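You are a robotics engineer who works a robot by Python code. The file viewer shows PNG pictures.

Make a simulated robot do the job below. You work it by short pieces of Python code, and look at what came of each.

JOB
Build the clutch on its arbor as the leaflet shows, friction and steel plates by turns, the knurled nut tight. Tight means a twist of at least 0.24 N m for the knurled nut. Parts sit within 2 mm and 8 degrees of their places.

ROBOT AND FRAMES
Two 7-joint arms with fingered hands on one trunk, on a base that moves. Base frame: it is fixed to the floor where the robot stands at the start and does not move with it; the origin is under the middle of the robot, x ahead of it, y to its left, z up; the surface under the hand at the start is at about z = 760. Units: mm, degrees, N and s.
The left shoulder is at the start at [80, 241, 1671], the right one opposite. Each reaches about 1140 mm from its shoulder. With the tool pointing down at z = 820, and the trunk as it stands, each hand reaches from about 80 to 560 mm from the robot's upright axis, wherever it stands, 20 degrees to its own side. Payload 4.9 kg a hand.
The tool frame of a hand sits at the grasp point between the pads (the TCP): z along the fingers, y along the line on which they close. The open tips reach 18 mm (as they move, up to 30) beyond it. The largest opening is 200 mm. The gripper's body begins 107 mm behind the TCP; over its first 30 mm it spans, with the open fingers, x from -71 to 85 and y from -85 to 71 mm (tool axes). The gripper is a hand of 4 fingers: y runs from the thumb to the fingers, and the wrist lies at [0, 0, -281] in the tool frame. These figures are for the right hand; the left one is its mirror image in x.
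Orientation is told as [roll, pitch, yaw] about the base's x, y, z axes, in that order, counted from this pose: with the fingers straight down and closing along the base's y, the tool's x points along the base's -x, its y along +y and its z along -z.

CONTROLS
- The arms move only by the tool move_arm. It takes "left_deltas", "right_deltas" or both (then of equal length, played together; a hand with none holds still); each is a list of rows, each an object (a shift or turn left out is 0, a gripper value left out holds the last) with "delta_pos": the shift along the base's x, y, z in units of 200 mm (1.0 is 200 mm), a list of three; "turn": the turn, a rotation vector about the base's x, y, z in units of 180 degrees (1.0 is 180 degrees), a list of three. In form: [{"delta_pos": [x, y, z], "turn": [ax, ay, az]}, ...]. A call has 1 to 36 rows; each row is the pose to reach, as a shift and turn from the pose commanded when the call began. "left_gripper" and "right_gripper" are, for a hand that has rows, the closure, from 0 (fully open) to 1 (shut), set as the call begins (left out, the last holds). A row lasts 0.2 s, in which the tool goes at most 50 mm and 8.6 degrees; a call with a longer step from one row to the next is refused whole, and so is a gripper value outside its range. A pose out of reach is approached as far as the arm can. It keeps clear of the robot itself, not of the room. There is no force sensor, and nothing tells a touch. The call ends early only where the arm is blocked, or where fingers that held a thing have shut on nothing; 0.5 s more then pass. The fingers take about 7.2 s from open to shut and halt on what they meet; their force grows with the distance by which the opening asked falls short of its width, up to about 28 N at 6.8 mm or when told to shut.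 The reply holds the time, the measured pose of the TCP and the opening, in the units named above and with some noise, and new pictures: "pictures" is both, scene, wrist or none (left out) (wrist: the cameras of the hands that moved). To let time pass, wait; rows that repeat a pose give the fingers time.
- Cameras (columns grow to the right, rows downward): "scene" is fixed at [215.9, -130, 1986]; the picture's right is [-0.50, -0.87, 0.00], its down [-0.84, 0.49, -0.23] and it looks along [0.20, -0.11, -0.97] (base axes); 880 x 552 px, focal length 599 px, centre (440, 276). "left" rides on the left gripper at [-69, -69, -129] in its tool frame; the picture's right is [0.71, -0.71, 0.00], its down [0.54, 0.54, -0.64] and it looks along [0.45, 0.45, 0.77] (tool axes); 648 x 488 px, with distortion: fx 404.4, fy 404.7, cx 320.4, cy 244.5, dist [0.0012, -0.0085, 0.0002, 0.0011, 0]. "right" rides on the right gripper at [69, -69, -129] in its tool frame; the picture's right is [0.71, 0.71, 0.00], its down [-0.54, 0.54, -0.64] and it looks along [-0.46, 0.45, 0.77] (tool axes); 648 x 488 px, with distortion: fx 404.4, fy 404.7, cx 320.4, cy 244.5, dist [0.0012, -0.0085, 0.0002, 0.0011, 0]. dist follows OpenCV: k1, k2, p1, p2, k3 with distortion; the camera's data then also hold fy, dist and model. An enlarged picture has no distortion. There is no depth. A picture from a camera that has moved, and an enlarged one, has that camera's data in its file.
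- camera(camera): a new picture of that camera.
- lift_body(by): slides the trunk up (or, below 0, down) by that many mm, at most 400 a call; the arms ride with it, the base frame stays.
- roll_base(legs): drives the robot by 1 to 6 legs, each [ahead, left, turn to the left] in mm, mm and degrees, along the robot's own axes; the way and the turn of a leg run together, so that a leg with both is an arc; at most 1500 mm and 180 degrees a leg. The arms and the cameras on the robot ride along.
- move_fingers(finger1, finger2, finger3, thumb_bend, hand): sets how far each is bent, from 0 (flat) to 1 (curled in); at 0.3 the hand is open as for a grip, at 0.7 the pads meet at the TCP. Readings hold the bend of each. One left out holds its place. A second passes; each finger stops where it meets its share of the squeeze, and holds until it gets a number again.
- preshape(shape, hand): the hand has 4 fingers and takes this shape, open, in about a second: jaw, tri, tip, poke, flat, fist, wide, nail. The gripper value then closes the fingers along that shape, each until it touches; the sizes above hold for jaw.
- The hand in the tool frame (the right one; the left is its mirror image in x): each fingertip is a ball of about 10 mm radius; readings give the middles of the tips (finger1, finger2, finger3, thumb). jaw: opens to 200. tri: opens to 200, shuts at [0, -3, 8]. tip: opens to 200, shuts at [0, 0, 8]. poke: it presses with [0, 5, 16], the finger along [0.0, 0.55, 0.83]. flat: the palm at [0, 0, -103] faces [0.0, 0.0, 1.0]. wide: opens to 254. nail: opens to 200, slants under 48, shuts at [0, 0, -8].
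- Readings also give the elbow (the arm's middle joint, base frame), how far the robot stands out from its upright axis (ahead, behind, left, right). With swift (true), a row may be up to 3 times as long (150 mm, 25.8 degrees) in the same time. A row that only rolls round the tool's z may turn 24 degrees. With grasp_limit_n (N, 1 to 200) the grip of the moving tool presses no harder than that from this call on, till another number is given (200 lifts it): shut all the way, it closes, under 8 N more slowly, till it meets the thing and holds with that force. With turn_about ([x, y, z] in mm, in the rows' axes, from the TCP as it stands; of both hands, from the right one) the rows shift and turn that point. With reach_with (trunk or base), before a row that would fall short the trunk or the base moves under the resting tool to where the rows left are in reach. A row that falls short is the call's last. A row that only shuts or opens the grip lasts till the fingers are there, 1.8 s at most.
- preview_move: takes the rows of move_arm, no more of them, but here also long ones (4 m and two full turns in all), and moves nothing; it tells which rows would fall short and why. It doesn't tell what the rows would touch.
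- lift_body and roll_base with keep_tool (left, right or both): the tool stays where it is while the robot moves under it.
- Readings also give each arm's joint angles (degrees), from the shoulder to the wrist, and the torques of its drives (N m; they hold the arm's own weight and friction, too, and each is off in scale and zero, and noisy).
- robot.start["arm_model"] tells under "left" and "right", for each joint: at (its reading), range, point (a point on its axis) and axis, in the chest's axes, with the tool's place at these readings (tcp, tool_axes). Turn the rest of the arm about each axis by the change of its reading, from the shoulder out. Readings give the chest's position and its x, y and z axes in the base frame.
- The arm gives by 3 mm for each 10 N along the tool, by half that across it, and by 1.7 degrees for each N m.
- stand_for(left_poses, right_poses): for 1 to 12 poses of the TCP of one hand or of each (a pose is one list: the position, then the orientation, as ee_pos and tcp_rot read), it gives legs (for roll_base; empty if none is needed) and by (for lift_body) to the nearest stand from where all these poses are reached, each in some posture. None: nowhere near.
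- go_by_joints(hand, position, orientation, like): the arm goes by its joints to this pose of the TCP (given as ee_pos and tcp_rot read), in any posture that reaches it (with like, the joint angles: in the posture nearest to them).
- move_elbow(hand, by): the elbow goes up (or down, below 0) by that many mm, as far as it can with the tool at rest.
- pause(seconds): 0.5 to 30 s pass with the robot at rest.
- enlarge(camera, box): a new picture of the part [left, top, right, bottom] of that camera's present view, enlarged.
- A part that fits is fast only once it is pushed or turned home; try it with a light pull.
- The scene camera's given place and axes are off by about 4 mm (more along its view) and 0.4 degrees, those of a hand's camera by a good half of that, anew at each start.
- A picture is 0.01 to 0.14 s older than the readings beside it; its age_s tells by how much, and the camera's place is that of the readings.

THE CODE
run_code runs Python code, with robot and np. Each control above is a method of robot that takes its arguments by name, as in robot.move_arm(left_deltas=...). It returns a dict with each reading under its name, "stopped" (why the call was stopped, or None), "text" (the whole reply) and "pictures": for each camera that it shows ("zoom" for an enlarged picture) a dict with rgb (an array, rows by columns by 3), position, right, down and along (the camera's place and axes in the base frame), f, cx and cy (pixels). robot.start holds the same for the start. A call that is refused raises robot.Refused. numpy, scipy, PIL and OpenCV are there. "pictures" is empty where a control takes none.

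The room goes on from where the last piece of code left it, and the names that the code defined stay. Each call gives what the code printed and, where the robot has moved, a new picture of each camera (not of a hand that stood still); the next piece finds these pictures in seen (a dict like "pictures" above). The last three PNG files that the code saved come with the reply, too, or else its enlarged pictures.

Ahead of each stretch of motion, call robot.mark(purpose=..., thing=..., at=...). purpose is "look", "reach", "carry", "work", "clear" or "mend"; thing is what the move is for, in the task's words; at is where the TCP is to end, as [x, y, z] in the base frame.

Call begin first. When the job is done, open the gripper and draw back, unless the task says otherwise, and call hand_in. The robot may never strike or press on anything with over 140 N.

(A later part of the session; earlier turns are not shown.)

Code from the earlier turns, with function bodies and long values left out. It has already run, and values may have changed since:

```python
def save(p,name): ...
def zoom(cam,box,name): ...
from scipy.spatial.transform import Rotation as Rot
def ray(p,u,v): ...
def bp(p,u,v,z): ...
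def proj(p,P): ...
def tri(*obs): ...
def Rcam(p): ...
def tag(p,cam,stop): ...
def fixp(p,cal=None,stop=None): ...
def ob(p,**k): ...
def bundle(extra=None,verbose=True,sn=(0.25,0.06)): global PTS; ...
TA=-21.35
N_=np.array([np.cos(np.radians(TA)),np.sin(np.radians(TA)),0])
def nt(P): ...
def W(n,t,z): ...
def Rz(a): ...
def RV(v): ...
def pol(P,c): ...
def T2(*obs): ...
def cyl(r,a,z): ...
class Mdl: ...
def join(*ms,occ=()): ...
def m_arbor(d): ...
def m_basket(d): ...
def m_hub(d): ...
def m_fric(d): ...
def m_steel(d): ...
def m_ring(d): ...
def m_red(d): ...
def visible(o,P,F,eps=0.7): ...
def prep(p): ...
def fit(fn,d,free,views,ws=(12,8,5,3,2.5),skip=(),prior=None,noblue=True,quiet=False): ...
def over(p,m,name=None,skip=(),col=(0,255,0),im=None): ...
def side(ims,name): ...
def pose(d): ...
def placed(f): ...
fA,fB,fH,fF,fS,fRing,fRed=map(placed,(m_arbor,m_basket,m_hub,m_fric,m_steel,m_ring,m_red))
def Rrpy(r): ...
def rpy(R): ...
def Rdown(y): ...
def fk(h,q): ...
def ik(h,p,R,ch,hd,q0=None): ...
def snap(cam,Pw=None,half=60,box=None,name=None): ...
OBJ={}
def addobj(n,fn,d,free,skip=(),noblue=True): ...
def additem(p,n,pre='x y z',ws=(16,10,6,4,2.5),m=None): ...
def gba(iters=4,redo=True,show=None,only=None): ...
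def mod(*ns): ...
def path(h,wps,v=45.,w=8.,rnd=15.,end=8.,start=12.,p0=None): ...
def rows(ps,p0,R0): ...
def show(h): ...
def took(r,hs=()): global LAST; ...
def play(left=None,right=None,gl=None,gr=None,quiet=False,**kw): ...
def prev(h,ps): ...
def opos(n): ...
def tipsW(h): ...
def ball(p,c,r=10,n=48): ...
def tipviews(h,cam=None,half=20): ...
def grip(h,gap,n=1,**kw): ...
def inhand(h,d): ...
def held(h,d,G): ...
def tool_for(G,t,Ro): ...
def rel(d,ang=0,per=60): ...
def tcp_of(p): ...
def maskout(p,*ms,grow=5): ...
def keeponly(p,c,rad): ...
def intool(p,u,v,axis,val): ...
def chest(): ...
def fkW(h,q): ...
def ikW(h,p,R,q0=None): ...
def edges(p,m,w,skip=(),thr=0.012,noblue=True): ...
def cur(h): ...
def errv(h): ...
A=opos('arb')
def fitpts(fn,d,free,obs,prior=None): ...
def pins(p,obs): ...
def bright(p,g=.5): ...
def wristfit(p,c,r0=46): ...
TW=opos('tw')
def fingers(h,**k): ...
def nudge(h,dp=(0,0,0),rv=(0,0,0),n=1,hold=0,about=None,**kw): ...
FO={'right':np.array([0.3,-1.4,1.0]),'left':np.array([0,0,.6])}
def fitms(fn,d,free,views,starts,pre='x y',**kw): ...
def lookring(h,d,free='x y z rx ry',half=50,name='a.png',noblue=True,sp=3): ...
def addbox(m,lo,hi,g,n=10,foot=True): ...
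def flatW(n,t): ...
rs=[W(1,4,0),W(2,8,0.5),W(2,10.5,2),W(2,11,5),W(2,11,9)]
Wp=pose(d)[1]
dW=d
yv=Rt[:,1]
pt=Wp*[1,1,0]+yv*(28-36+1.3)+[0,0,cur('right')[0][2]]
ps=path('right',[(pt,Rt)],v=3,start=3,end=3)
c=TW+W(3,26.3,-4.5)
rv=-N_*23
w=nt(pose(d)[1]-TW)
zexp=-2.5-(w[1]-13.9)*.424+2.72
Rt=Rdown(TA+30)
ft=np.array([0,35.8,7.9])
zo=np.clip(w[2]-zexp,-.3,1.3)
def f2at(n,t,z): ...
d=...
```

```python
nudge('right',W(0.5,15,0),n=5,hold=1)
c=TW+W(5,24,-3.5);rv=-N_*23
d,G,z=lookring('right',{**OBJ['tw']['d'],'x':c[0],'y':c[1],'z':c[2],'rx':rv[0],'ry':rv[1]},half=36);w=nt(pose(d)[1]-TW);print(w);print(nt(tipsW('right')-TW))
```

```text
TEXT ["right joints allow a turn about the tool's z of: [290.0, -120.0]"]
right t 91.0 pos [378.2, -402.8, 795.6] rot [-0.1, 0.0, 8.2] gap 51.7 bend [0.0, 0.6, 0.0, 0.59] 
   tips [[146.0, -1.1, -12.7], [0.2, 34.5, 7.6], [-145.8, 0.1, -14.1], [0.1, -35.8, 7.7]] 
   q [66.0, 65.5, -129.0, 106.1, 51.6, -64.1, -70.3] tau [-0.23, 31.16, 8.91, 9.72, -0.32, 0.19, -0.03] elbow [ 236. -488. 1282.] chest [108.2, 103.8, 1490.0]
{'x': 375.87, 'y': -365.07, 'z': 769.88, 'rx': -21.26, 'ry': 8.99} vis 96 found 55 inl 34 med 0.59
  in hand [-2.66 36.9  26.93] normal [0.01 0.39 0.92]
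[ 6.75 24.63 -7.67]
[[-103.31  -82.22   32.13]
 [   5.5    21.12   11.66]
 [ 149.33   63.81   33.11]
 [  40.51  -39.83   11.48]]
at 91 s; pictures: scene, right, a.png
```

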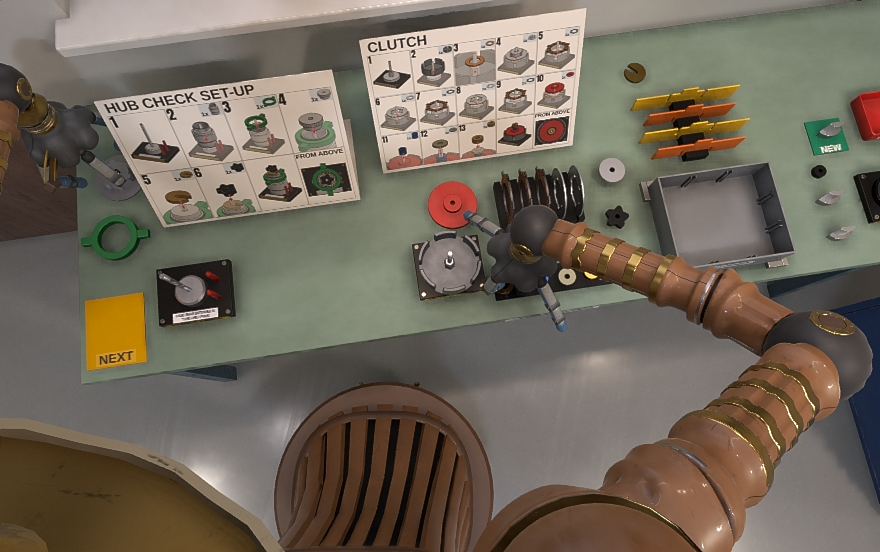

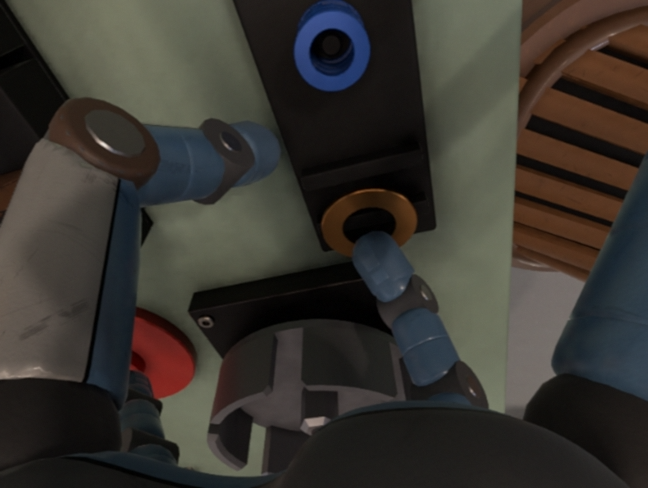

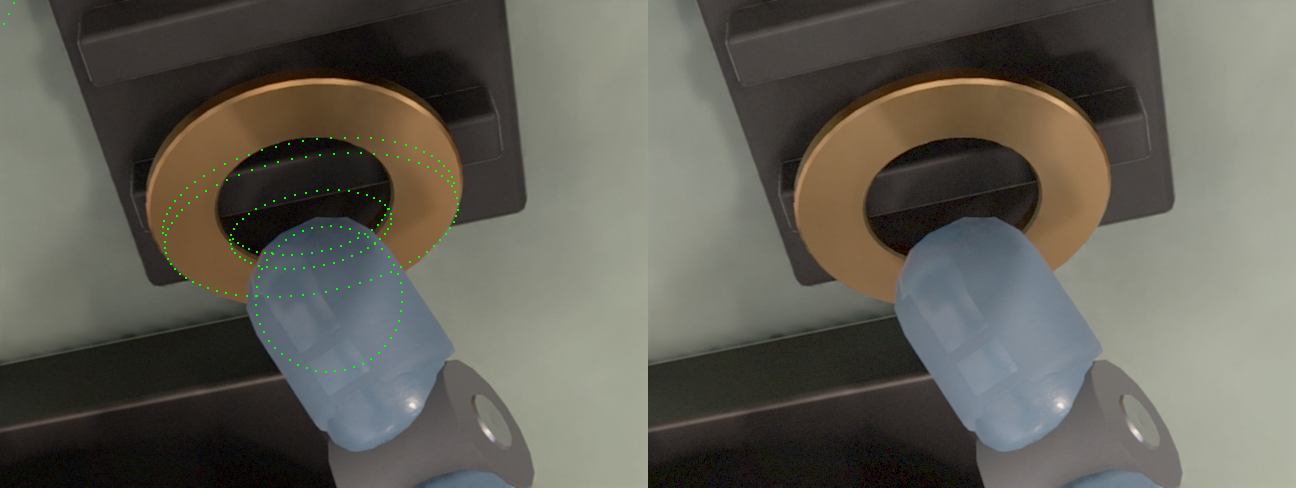

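```python
d,G,z=lookring('right',flatW(6,13),half=36);w=nt(pose(d)[1]-TW);print(w);print(nt(tipsW('right')-TW))
q=fixp(z);print([nt(bp(q,*uv,pose(d)[1][2]-2.8)-TW) for uv in [(0,0)]])
```

```text
{'x': 370.9, 'y': -376.29, 'z': 778.13, 'rx': -6.19, 'ry': 2.51} vis 100 found 97 inl 92 med 0.25
  in hand [ 3.92 26.55 18.68] normal [0.   0.12 0.99]
[ 6.2  12.38  0.58]
[[-103.31  -82.22   32.13]
 [   5.5    21.12   11.66]
 [ 149.33   63.81   33.11]
 [  40.51  -39.83   11.48]]
[array([ 39.4 , -35.26,  -2.22])]
at 91 s; pictures: a.png
```

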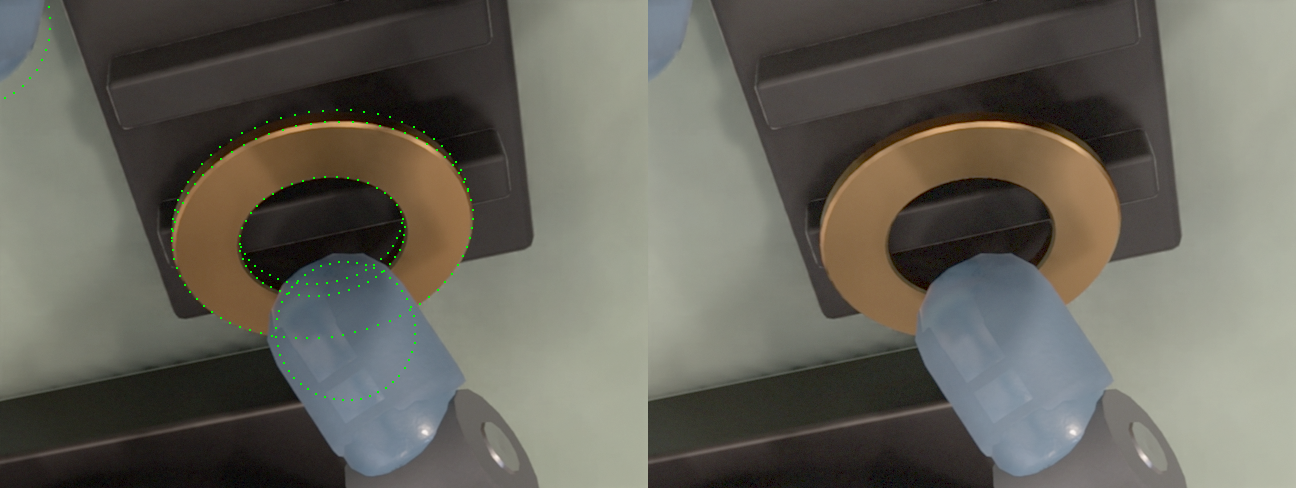

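```python
w0=w.copy();zo=0.3;Rt=Rdown(TA+27);ft=np.array([0,45,7.9]);u=np.array([np.cos(np.radians(123)),np.sin(np.radians(123))])
p,R=cur('right');a=w0[:2]+u*35
play(right=path('right',[(p+[0,0,7],R,3.5),(f2at(*a,18),Rt,6)],rnd=2,start=5,end=5),gr=70)
d,G,z=lookring('right',flatW(*w0[:2]),half=55);w=nt(pose(d)[1]-TW);print(w);print(nt(tipsW('right')-TW))
```

```text
TEXT ["right joints allow a turn about the tool's z of: [280.0, -130.0]"]
right t 92.9 pos [370.5, -388.1, 803.2] rot [-0.3, -0.3, 5.4] gap 71.2 bend [0.0, 0.56, 0.0, 0.56] 
   tips [[146.0, -1.1, -12.7], [0.9, 45.0, 8.0], [-145.8, 0.1, -14.1], [-0.3, -45.4, 8.6]] 
   q [67.7, 65.0, -129.7, 109.3, 49.2, -65.7, -65.6] tau [-0.75, 30.43, 9.33, 10.69, -0.3, 0.17, 0.04] elbow [ 224. -489. 1278.] chest [107.9, 103.8, 1490.0]
   rows 6 miss [ 1.34 -1.2  -0.67] [-0.19 -0.3  -0.12]
{'x': 371.82, 'y': -376.56, 'z': 777.74, 'rx': -0.08, 'ry': -0.03} vis 120 found 120 inl 117 med 0.34
  in hand [-3.18 11.26 25.32] normal [-0.  0.  1.]
[ 7.16 12.46  0.18]
[[-120.55  -65.96   37.51]
 [ -11.84   40.73   17.36]
 [ 139.17   67.03   40.35]
 [  30.1   -39.36   17.1 ]]
at 93 s; pictures: scene, right, a.png
```

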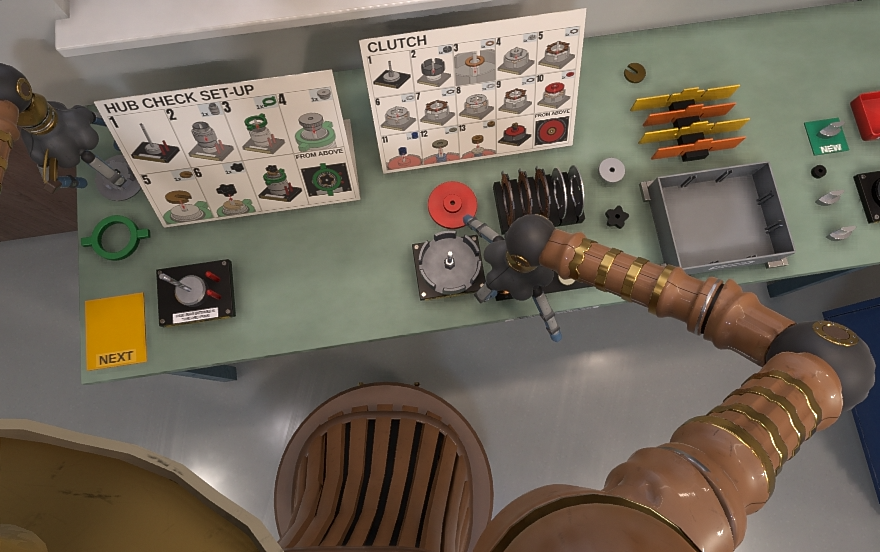

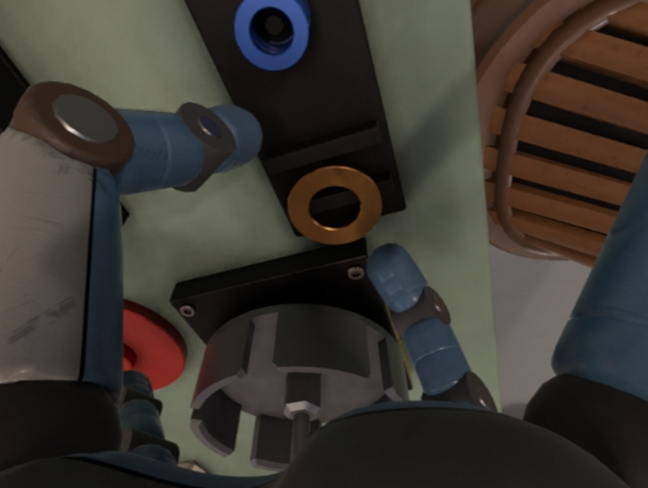

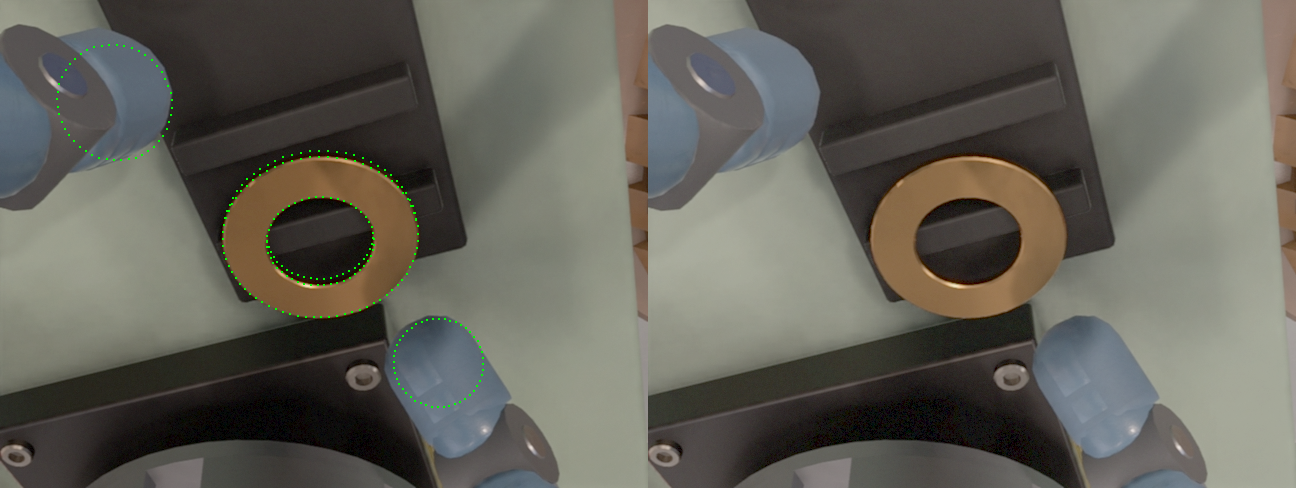

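```python
f=nt(tipsW('right')[1]-TW);u=(f-w)[:2];u/=np.linalg.norm(u);U=W(*u,0);p,R=cur('right');dz=4.2-(f[2]-w[2])
play(right=path('right',[(p+U*.8+[0,0,dz],R,4),(p-U*19+[0,0,dz-.5],R,3.5)],rnd=1,start=5,end=4))
d,G,z=lookring('right',flatW(*(w[:2]-u*17.7)),half=55);w=nt(pose(d)[1]-TW);print(w);print(nt(tipsW('right')-TW))
```

```text
TEXT ["right joints allow a turn about the tool's z of: [280.0, -120.0]"]
right t 95.0 pos [374.8, -406.1, 789.2] rot [-0.2, -0.3, 5.4] gap 71.2 bend [0.0, 0.56, 0.0, 0.56] 
   tips [[146.0, -1.1, -12.7], [0.9, 45.0, 8.0], [-145.8, 0.1, -14.1], [-0.3, -45.4, 8.6]] 
   q [67.3, 64.8, -129.5, 105.7, 50.4, -63.7, -68.3] tau [0.28, 31.1, 9.16, 9.41, -0.47, 0.26, 0.03] elbow [ 228. -489. 1277.] chest [108.0, 103.6, 1490.0]
   rows 9 miss [ 0.66 -0.58  0.65] [ 0.01 -0.06 -0.05]
{'x': 375.19, 'y': -393.5, 'z': 778.42, 'rx': 0.07, 'ry': 0.09} vis 119 found 119 inl 115 med 0.30
  in hand [-2.02 13.52 11.8 ] normal [ 0. -0.  1.]
[16.46 -2.09  0.87]
[[-109.19  -81.92   24.54]
 [  -0.37   24.69    4.54]
 [ 150.65   50.84   27.68]
 [  41.5   -55.44    4.28]]
at 95 s; pictures: scene, right, a.png
```

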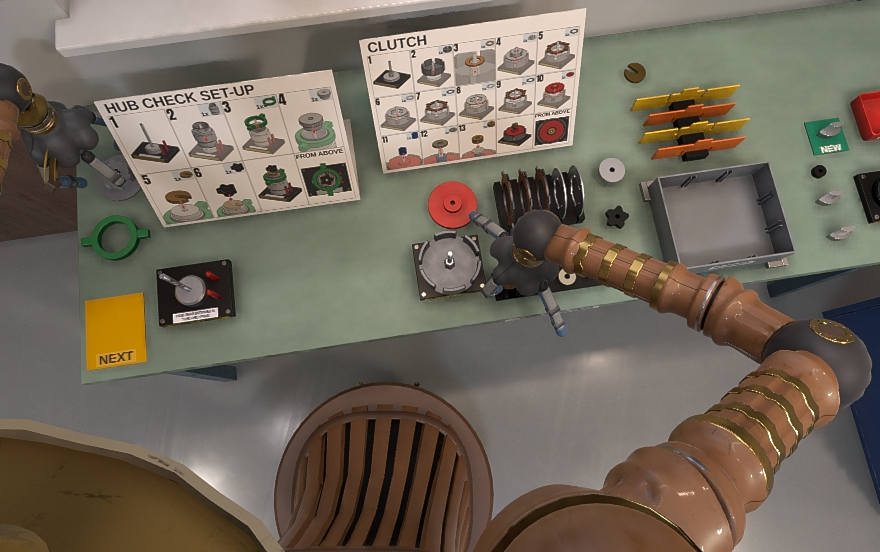

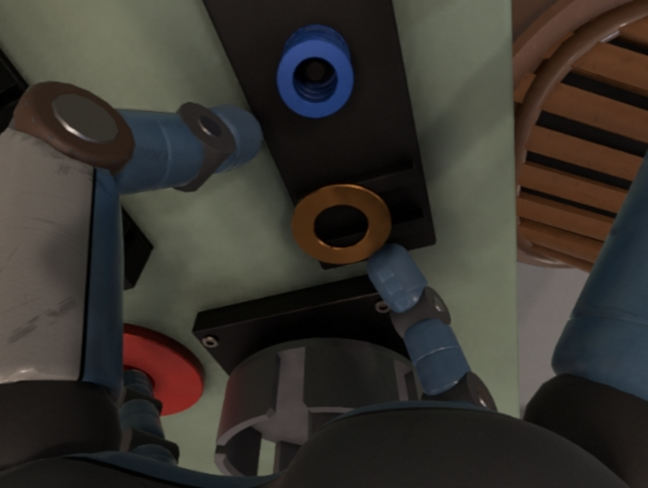

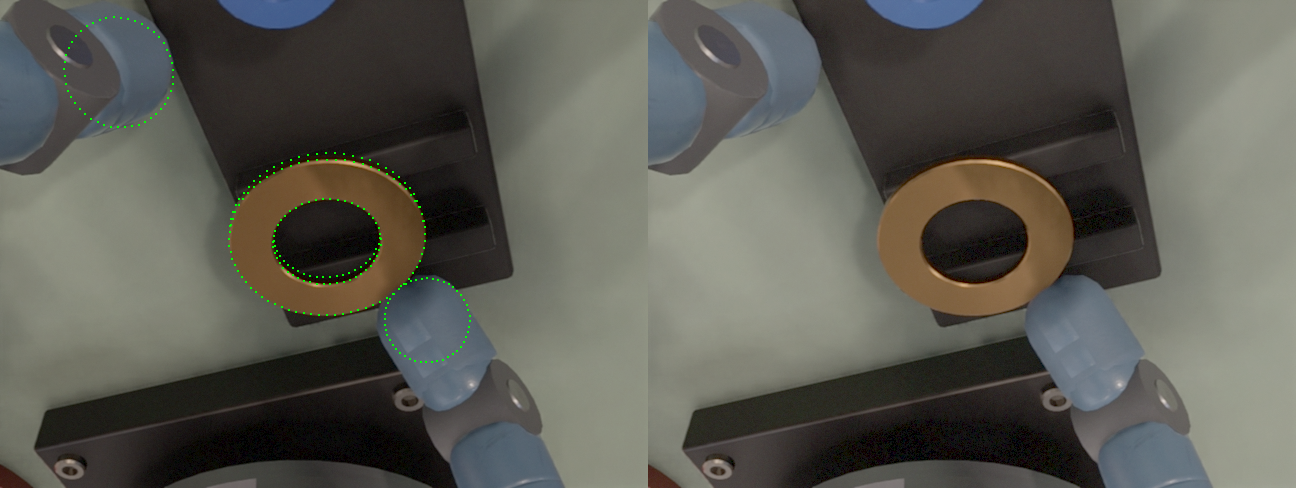

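```python
FO['right']=np.array([0.3,-1.3,2.6])
Wp=pose(d)[1];Rt=Rdown(TA+18);p,R=cur('right')
pt=Wp-Rt@np.array([.5,-1.3,11.4])
rv=Rot.from_matrix(Rt@R.T).as_rotvec()
ps=[(p+(pt-p)*u,Rot.from_rotvec(rv*u).as_matrix()@R) for u in (.3,.56,.8,.95,1,1)]
play(right=ps,gr=49)
d,G,z=lookring('right',d,free='x y z',half=50);w=nt(pose(d)[1]-TW);print(w);print(nt(tipsW('right')-TW))
```

```text
TEXT ["right joints allow a turn about the tool's z of: [270.0, -130.0]"]
right t 96.7 pos [376.2, -391.3, 790.3] rot [0.0, -0.1, -3.2] gap 48.7 bend [0.0, 0.6, 0.0, 0.6] 
   tips [[144.2, -0.1, -12.8], [-0.2, 34.2, 8.4], [-145.8, 0.1, -14.1], [0.1, -33.8, 7.5]] 
   q [68.3, 62.3, -128.4, 106.6, 48.8, -66.7, -59.8] tau [-0.51, 29.88, 8.86, 9.97, -0.28, 0.25, -0.04] elbow [ 217. -482. 1263.] chest [108.0, 103.8, 1490.0]
   rows 6 miss [ 0.77  0.02 -0.27] [-0.09  0.04  0.26]
{'x': 375.81, 'y': -394.28, 'z': 777.17} vis 120 found 120 inl 116 med 0.28
  in hand [ 0.61 -2.08 12.38] normal [ 0. -0.  1.]
[17.32 -2.59 -0.38]
[[-119.66  -45.66   24.89]
 [   6.72   32.13    3.55]
 [ 155.67   45.41   26.01]
 [  27.74  -32.54    4.55]]
at 97 s; pictures: scene, right, a.png
```

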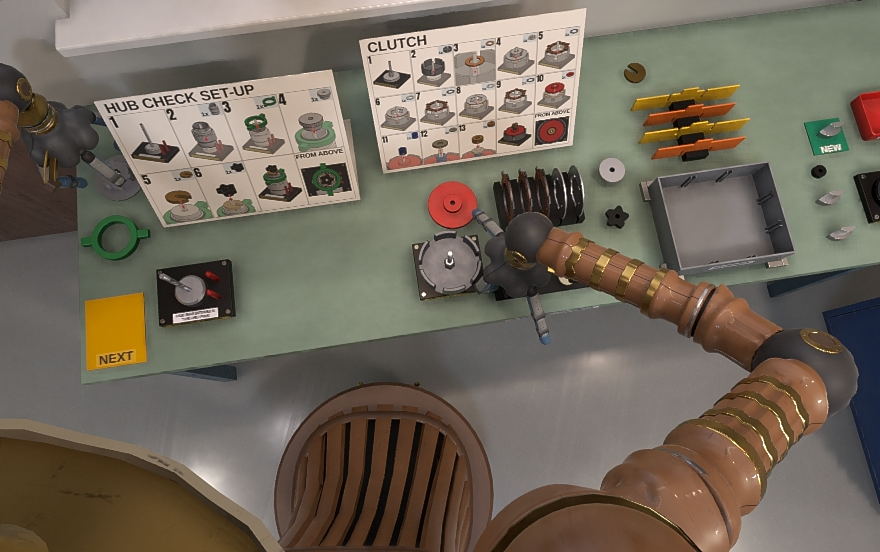

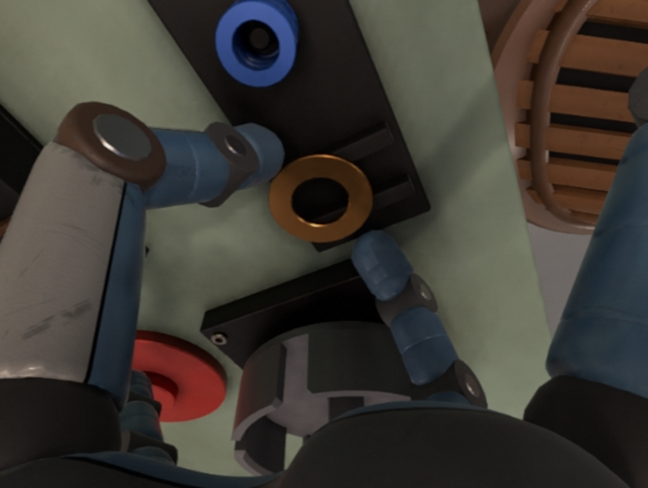

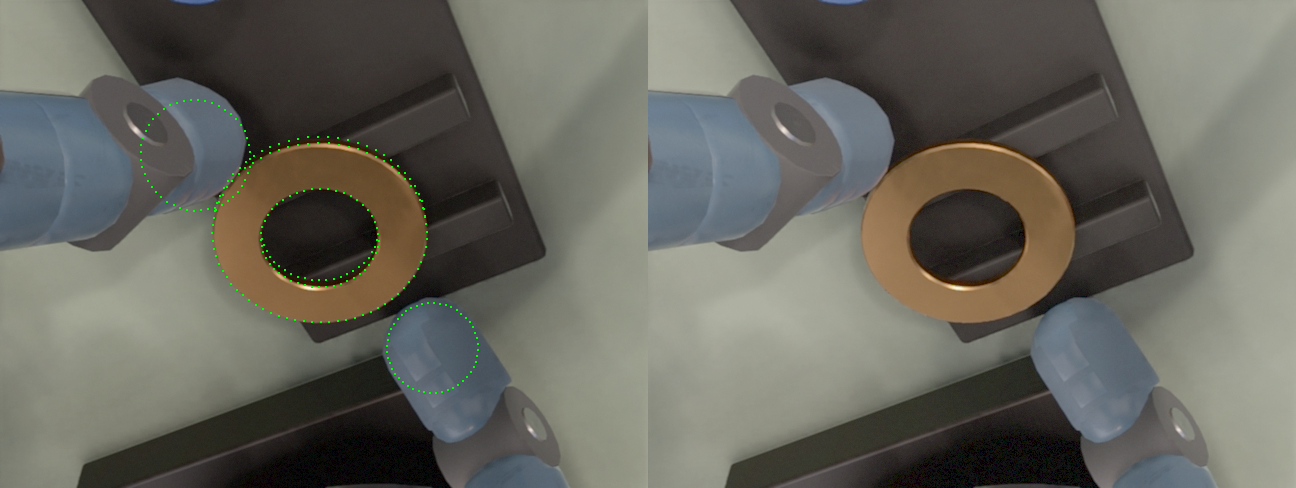

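```python
robot.mark(purpose='reach',thing='thrust washer',at=[float(x) for x in cur('right')[0]])
took(robot.move_arm(right_deltas=[dict(delta_pos=[0,0,-.7/200])]*8,right_gripper=1.0,grasp_limit_n=2.5),['right'])
d,G,z=lookring('right',d,half=45);w=nt(pose(d)[1]-TW);print(w);print(nt(tipsW('right')-TW))
```

```text
TEXT ["right joints allow a turn about the tool's z of: [270.0, -130.0]"]
right t 98.8 pos [375.6, -389.8, 787.3] rot [-0.1, 0.1, -3.1] gap 39.9 bend [0.12, 0.62, 0.13, 0.62] 
   tips [[134.7, 0.6, -4.4], [0.2, 29.3, 8.1], [-133.3, 0.6, -4.1], [0.2, -29.2, 8.1]] 
   q [68.2, 62.2, -128.4, 106.4, 48.7, -66.6, -59.8] tau [-0.13, 28.73, 8.67, 9.9, -0.3, 0.19, 0.04] elbow [ 222. -481. 1259.] chest [108.0, 103.8, 1490.0]
{'x': 374.54, 'y': -390.77, 'z': 776.81, 'rx': 0.09, 'ry': 0.26} vis 116 found 110 inl 105 med 0.33
  in hand [ 0.8  -0.74 11.07] normal [0. 0. 1.]
[14.86  0.22 -0.74]
[[-112.82  -40.12   14.8 ]
 [   6.08   28.97    2.14]
 [ 141.88   43.27   14.35]
 [  24.28  -26.63    2.3 ]]
at 99 s; pictures: scene, right, a.png
```

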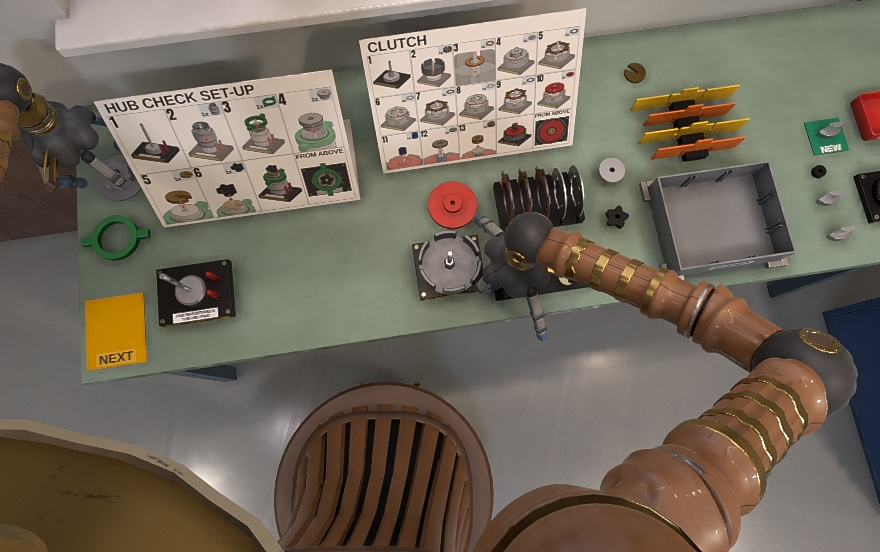

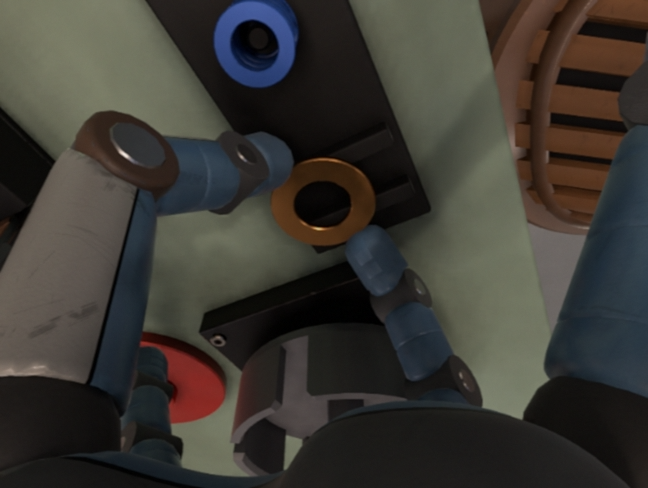

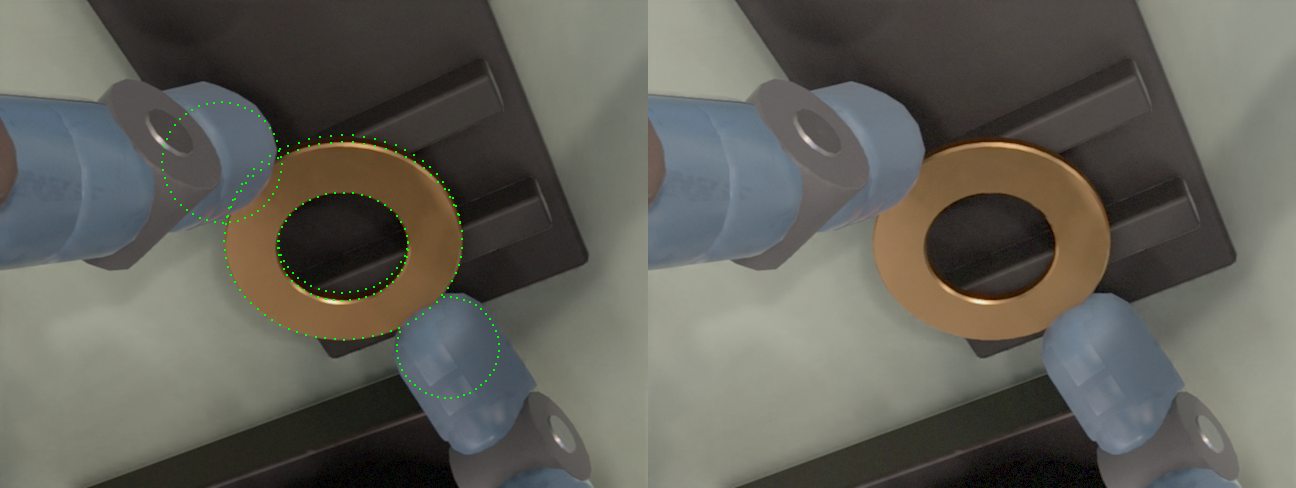

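```python
robot.mark(purpose='carry',thing='thrust washer',at=[float(A[0]),float(A[1]),832])
nudge('right',[0,0,14],n=4)
d,G,z=lookring('right',held('right',d,G),half=45)
```

```text
TEXT ["right joints allow a turn about the tool's z of: [270.0, -130.0]"]
right t 100.0 pos [374.3, -390.8, 803.1] rot [-0.1, 0.0, -3.2] gap 39.9 bend [0.12, 0.62, 0.13, 0.62] 
   tips [[134.7, 0.6, -4.4], [0.2, 29.3, 8.1], [-133.3, 0.6, -4.1], [0.2, -29.2, 8.1]] 
   q [68.6, 63.3, -127.9, 108.3, 49.3, -67.6, -59.4] tau [-0.62, 29.96, 9.24, 10.17, -0.28, 0.12, -0.01] elbow [ 220. -488. 1267.] chest [108.0, 103.8, 1490.0]
{'x': 372.42, 'y': -392.43, 'z': 791.45, 'rx': -0.27, 'ry': -0.77} vis 117 found 111 inl 105 med 0.29
  in hand [ 0.63 -0.55 11.99] normal [-0.01 -0.    1.  ]
at 100 s; pictures: scene, right, a.png
```

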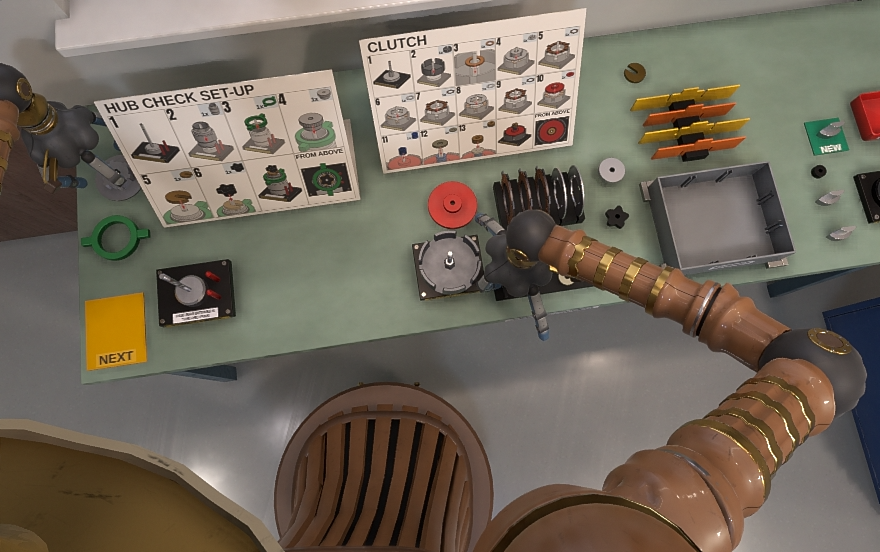

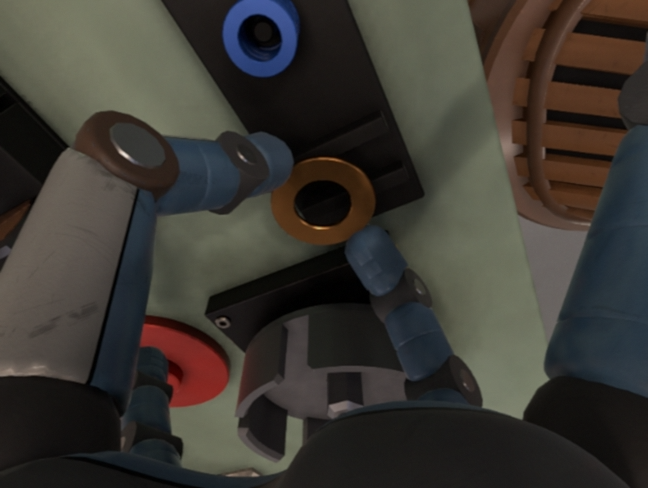

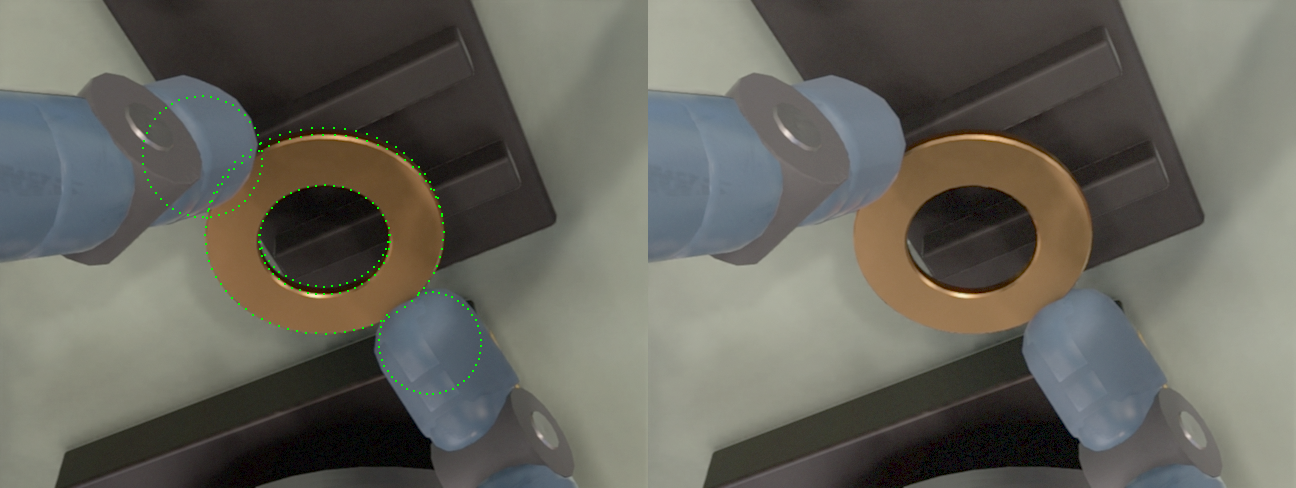

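```python
A=opos('arb');p,R=cur('right');Rt=Rdown(TA)
def at_arbor(G,Rt,h): return A+[0,0,h]-Rt@G[1]
top=at_arbor(G,Rt,112)
play(right=path('right',[([p[0],p[1],top[2]-12],Rdown(TA+12)),((p+top)/2*[1,1,0]+[0,0,top[2]+4],Rdown(TA+5)),(top,Rt)],v=30,rnd=25))
d,G,z=lookring('right',held('right',d,G),half=45,name=None);rel(d)
z['_occ']=[fRing(d),mod('bas2')]
da=fit(fA,OBJ['arb']['d'],'x y',[z],ws=(8,6,4,2.5));print(pose(da)[1]-A)
over(z,join(fRing(d),mod('arb','bas2')),'a.png',im=bright(z,.6))
```

```text
TEXT ["right joints allow a turn about the tool's z of: [240.0, -170.0]"]
right t 102.5 pos [462.2, -296.4, 910.6] rot [0.2, 0.1, -21.3] gap 39.9 bend [0.12, 0.62, 0.13, 0.62] 
   tips [[134.7, 0.6, -4.4], [0.2, 29.3, 8.1], [-133.3, 0.6, -4.1], [0.2, -29.2, 8.1]] 
   q [56.6, 59.8, -113.0, 116.3, 52.8, -85.2, -31.3] tau [0.54, 28.54, 9.9, 11.53, -0.43, 0.28, -0.03] elbow [ 297. -443. 1251.] chest [108.7, 104.2, 1490.0]
   rows 10 miss [ 0.63  0.08 -0.58] [0.17 0.02 0.27]
{'x': 460.17, 'y': -297.51, 'z': 899.42, 'rx': -0.09, 'ry': 0.03} vis 119 found 109 inl 92 med 0.26
  in hand [ 0.47 -0.46 12.16] normal [-0.01 -0.    1.  ]
  to arbor: offset [  0.8    0.13 111.25] tilt [-0.46  0.11] turn 3.54
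{'x': 458.13, 'y': -298.43} vis 80 found 76 inl 67 med 0.25
[-1.23 -0.78  0.  ]
at 102 s; pictures: scene, right, a.png
```

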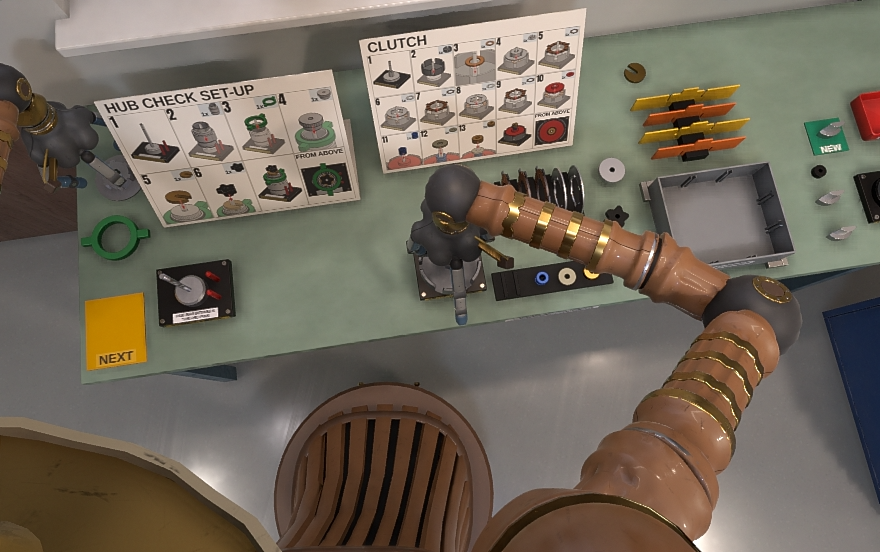

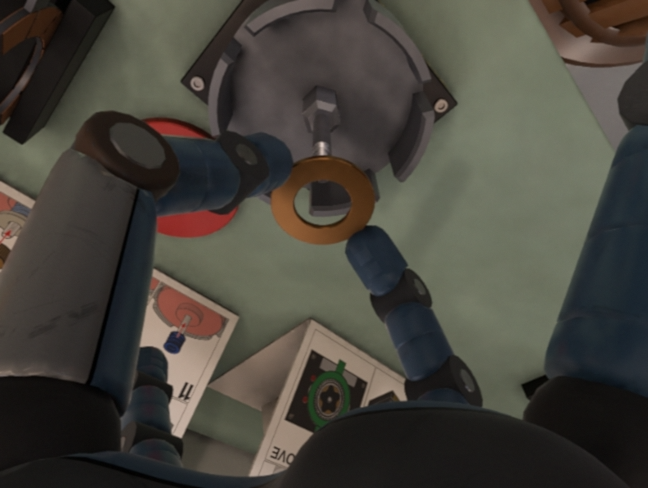

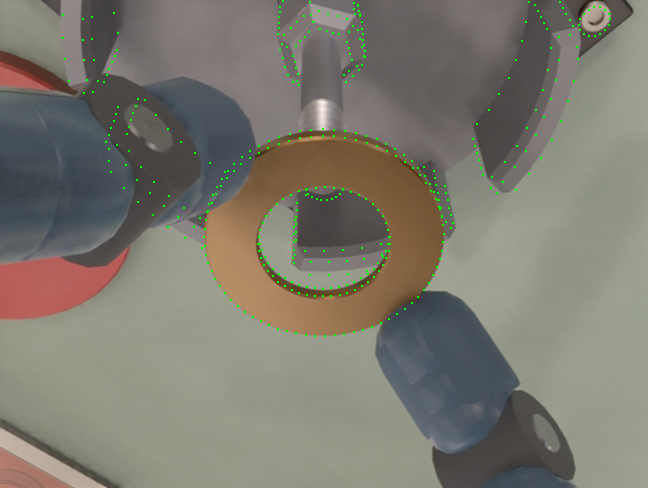

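```python
def fStack(d):
    s=np.array([d['x'],d['y'],d['z']]);return mod(*STACK).at(np.eye(3),s)
STACK=['arb','bas2']
def lookarbor(h,occ=(),half=80,hh=35,ws=(10,6,4,2.5)):
    z=snap(h,A+[0,0,hh],half);z['_occ']=list(occ);M=mod(*STACK)
    fn=lambda d:M.at(np.eye(3),np.array([d['x'],d['y'],d['z']]))
    s=fit(fn,dict(x=0,y=0,z=0),'x y z',[z],ws=ws,skip=('hex0','disc','v'));return np.array([s['x'],s['y'],s['z']]),z,fn(s)
s,z,m=lookarbor('right',[fRing(d)])
play(right=path('right',[(at_arbor(G,Rt,39)+s*.7,Rt)],v=22))
d,G,z=lookring('right',held('right',d,G),half=45,name=None)
s,z,m=lookarbor('right',[fRing(d)]);print('washer rel arbor',pose(d)[1]-A-s)
over(z,join(fRing(d),m),'a.png',im=bright(z,.6))
```

```text
{'x': -1.32, 'y': -0.81, 'z': 0.26} vis 292 found 273 inl 251 med 0.21
TEXT ["right joints allow a turn about the tool's z of: [250.0, -170.0]"]
right t 103.8 pos [461.1, -296.4, 837.5] rot [0.0, 0.2, -21.7] gap 39.9 bend [0.12, 0.62, 0.13, 0.62] 
   tips [[134.7, 0.6, -4.4], [0.2, 29.3, 8.1], [-133.3, 0.6, -4.1], [0.2, -29.2, 8.1]] 
   q [56.3, 55.8, -117.4, 108.6, 48.3, -79.4, -33.4] tau [0.71, 26.77, 9.44, 12.14, -0.44, 0.23, 0.05] elbow [ 286. -422. 1224.] chest [108.7, 104.2, 1490.0]
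   rows 5 miss [2.78 1.05 0.18] [ 0.04  0.21 -0.25]
{'x': 461.37, 'y': -296.95, 'z': 827.06, 'rx': 0.18, 'ry': -0.42} vis 118 found 100 inl 85 med 0.32
  in hand [ 0.35 -0.2  12.65] normal [-0.01 -0.    1.  ]
{'x': -0.52, 'y': -0.56, 'z': 0.42} vis 285 found 254 inl 225 med 0.32
washer rel arbor [ 2.52  1.26 38.46]
at 104 s; pictures: scene, right, a.png
```

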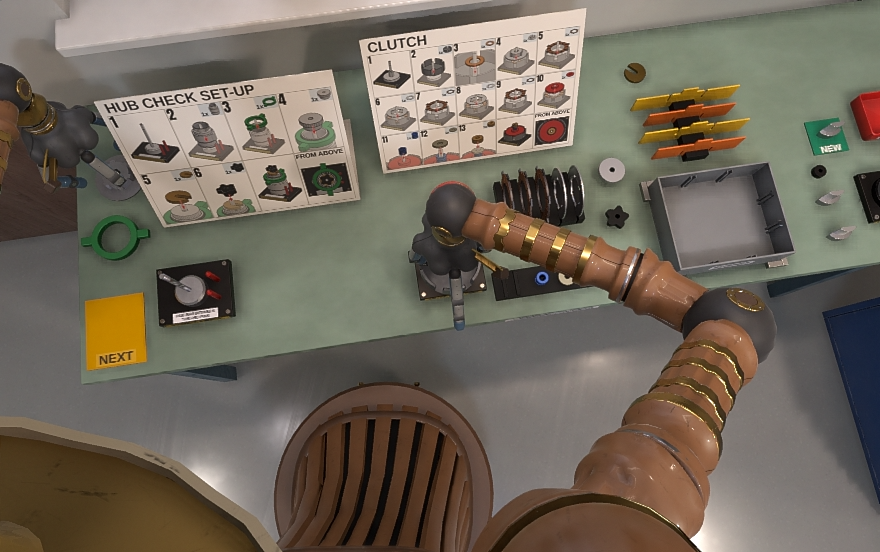

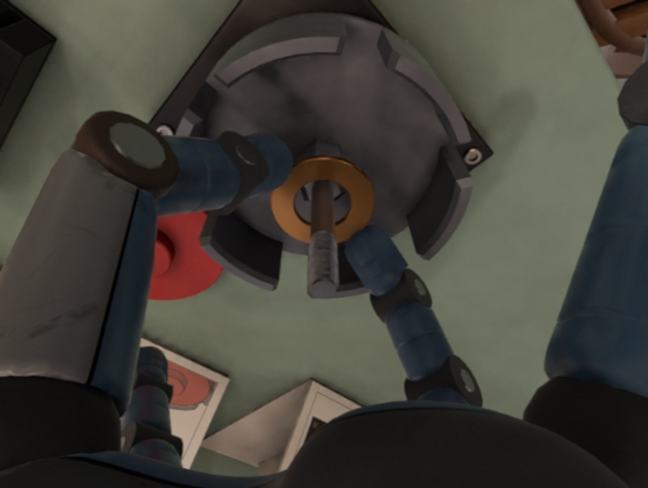

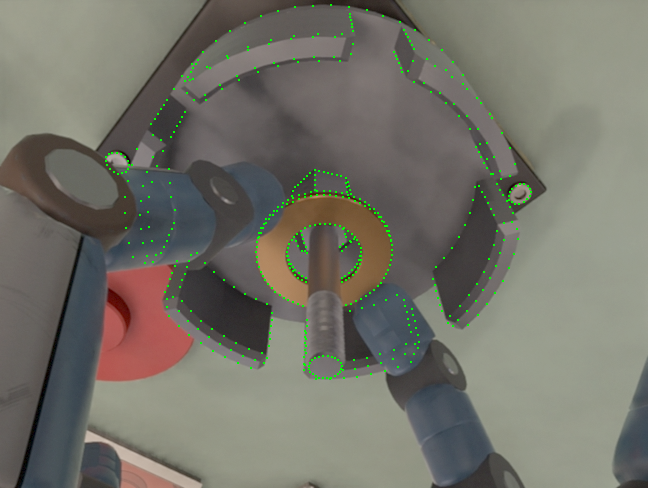

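```python
def steps(h,vs,**kw): return took(robot.move_arm(**{h+'_deltas':[dict(delta_pos=[float(x)/200 for x in v]) for v in vs]},**kw),[h])
steps('right',[[-2.1,-1.1,-1.5],[-2.1,-1.1,-4],[-2.1,-1.1,-6.5],[-2.1,-1.1,-9],[-2.1,-1.1,-11.5]])
d,G,z=lookring('right',held('right',d,G),half=45,name=None)
s,z,m=lookarbor('right',[fRing(d)],half=60,hh=28);print('washer rel arbor',pose(d)[1]-A-s)
over(z,join(fRing(d),m),'a.png',im=bright(z,.6))
```

```text
TEXT ["right joints allow a turn about the tool's z of: [250.0, -170.0]"]
right t 105.1 pos [458.9, -298.0, 827.8] rot [0.0, 0.1, -21.7] gap 39.9 bend [0.12, 0.62, 0.13, 0.62] 
   tips [[134.7, 0.6, -4.4], [0.2, 29.3, 8.1], [-133.3, 0.6, -4.1], [0.2, -29.2, 8.1]] 
   q [56.7, 55.4, -118.4, 107.7, 47.6, -78.4, -33.8] tau [0.73, 26.35, 9.1, 11.23, -0.39, 0.2, -0.07] elbow [ 281. -421. 1221.] chest [108.7, 104.2, 1490.0]
{'x': 458.03, 'y': -296.99, 'z': 816.24, 'rx': -0.66, 'ry': -1.34} vis 115 found 100 inl 90 med 0.30
  in hand [ 0.38 -0.38 12.25] normal [-0.04 -0.    1.  ]
{'x': -0.62, 'y': 0.61, 'z': 0.19} vis 269 found 226 inl 209 med 0.21
washer rel arbor [-0.72  0.05 27.88]
at 105 s; pictures: scene, right, a.png
```

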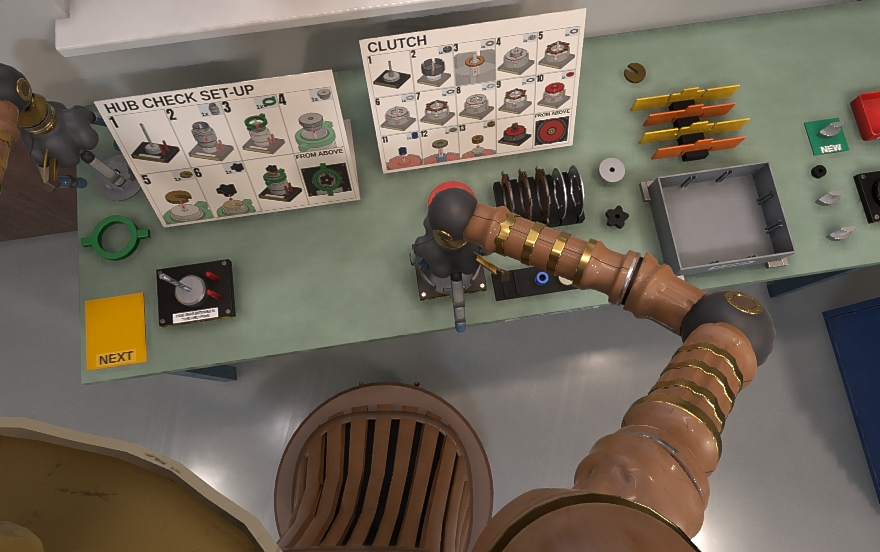

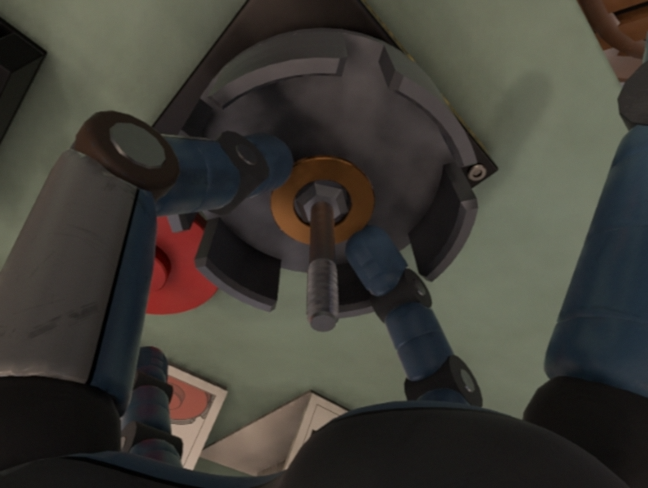

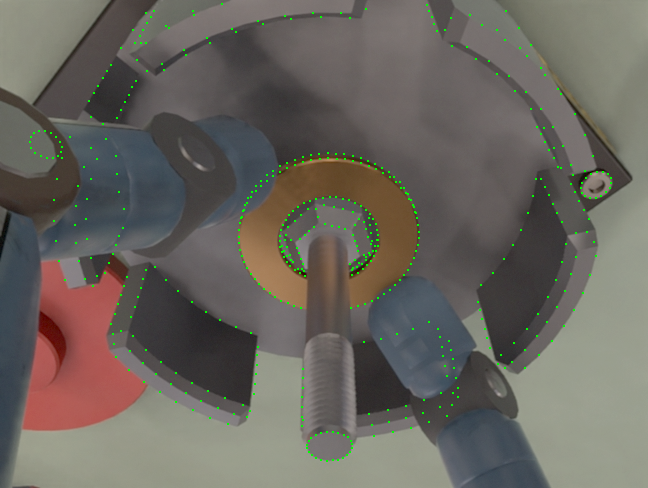

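```python
robot.mark(purpose='clear',thing='thrust washer',at=[float(A[0]),float(A[1]),912])
steps('right',[[.5,0,-1.5],[.5,0,-2]]+[[.5,0,-2]]*3,right_gripper=1-47/200)
d0={**OBJ['tw']['d'],'x':A[0],'y':A[1],'z':A[2]+7.8,'rx':0,'ry':0}
d,G,z=lookring('right',d0,half=45,name=None)
s,z,m=lookarbor('right',[fRing(d)],half=60,hh=20);print('washer rel arbor',pose(d)[1]-A-s)
side([over(z,join(fRing(d),m),im=bright(z,.6)),bright(z,.6)],'a.png')
```

```text
TEXT ["right joints allow a turn about the tool's z of: [250.0, -170.0]"]
right t 106.6 pos [459.7, -297.1, 825.1] rot [0.0, 0.1, -21.7] gap 46.0 bend [0.0, 0.61, 0.0, 0.61] 
   tips [[145.5, -0.2, -13.5], [0.3, 32.7, 8.1], [-141.2, -0.2, -8.9], [0.0, -32.7, 8.8]] 
   q [56.6, 55.2, -118.3, 107.4, 47.5, -78.2, -33.9] tau [-0.19, 27.26, 9.4, 11.67, -0.26, 0.18, 0.0] elbow [ 282. -422. 1221.] chest [108.6, 104.2, 1490.0]
{'x': 458.7, 'y': -298.08, 'z': 795.33, 'rx': 1.02, 'ry': -0.33} vis 115 found 91 inl 71 med 0.42
  in hand [ 0.66 -0.21 30.78] normal [ 0.   -0.02  1.  ]
{'x': -0.52, 'y': -0.53, 'z': -0.1} vis 302 found 266 inl 236 med 0.28
washer rel arbor [-0.14  0.1   7.25]
at 107 s; pictures: scene, right, a.png
```

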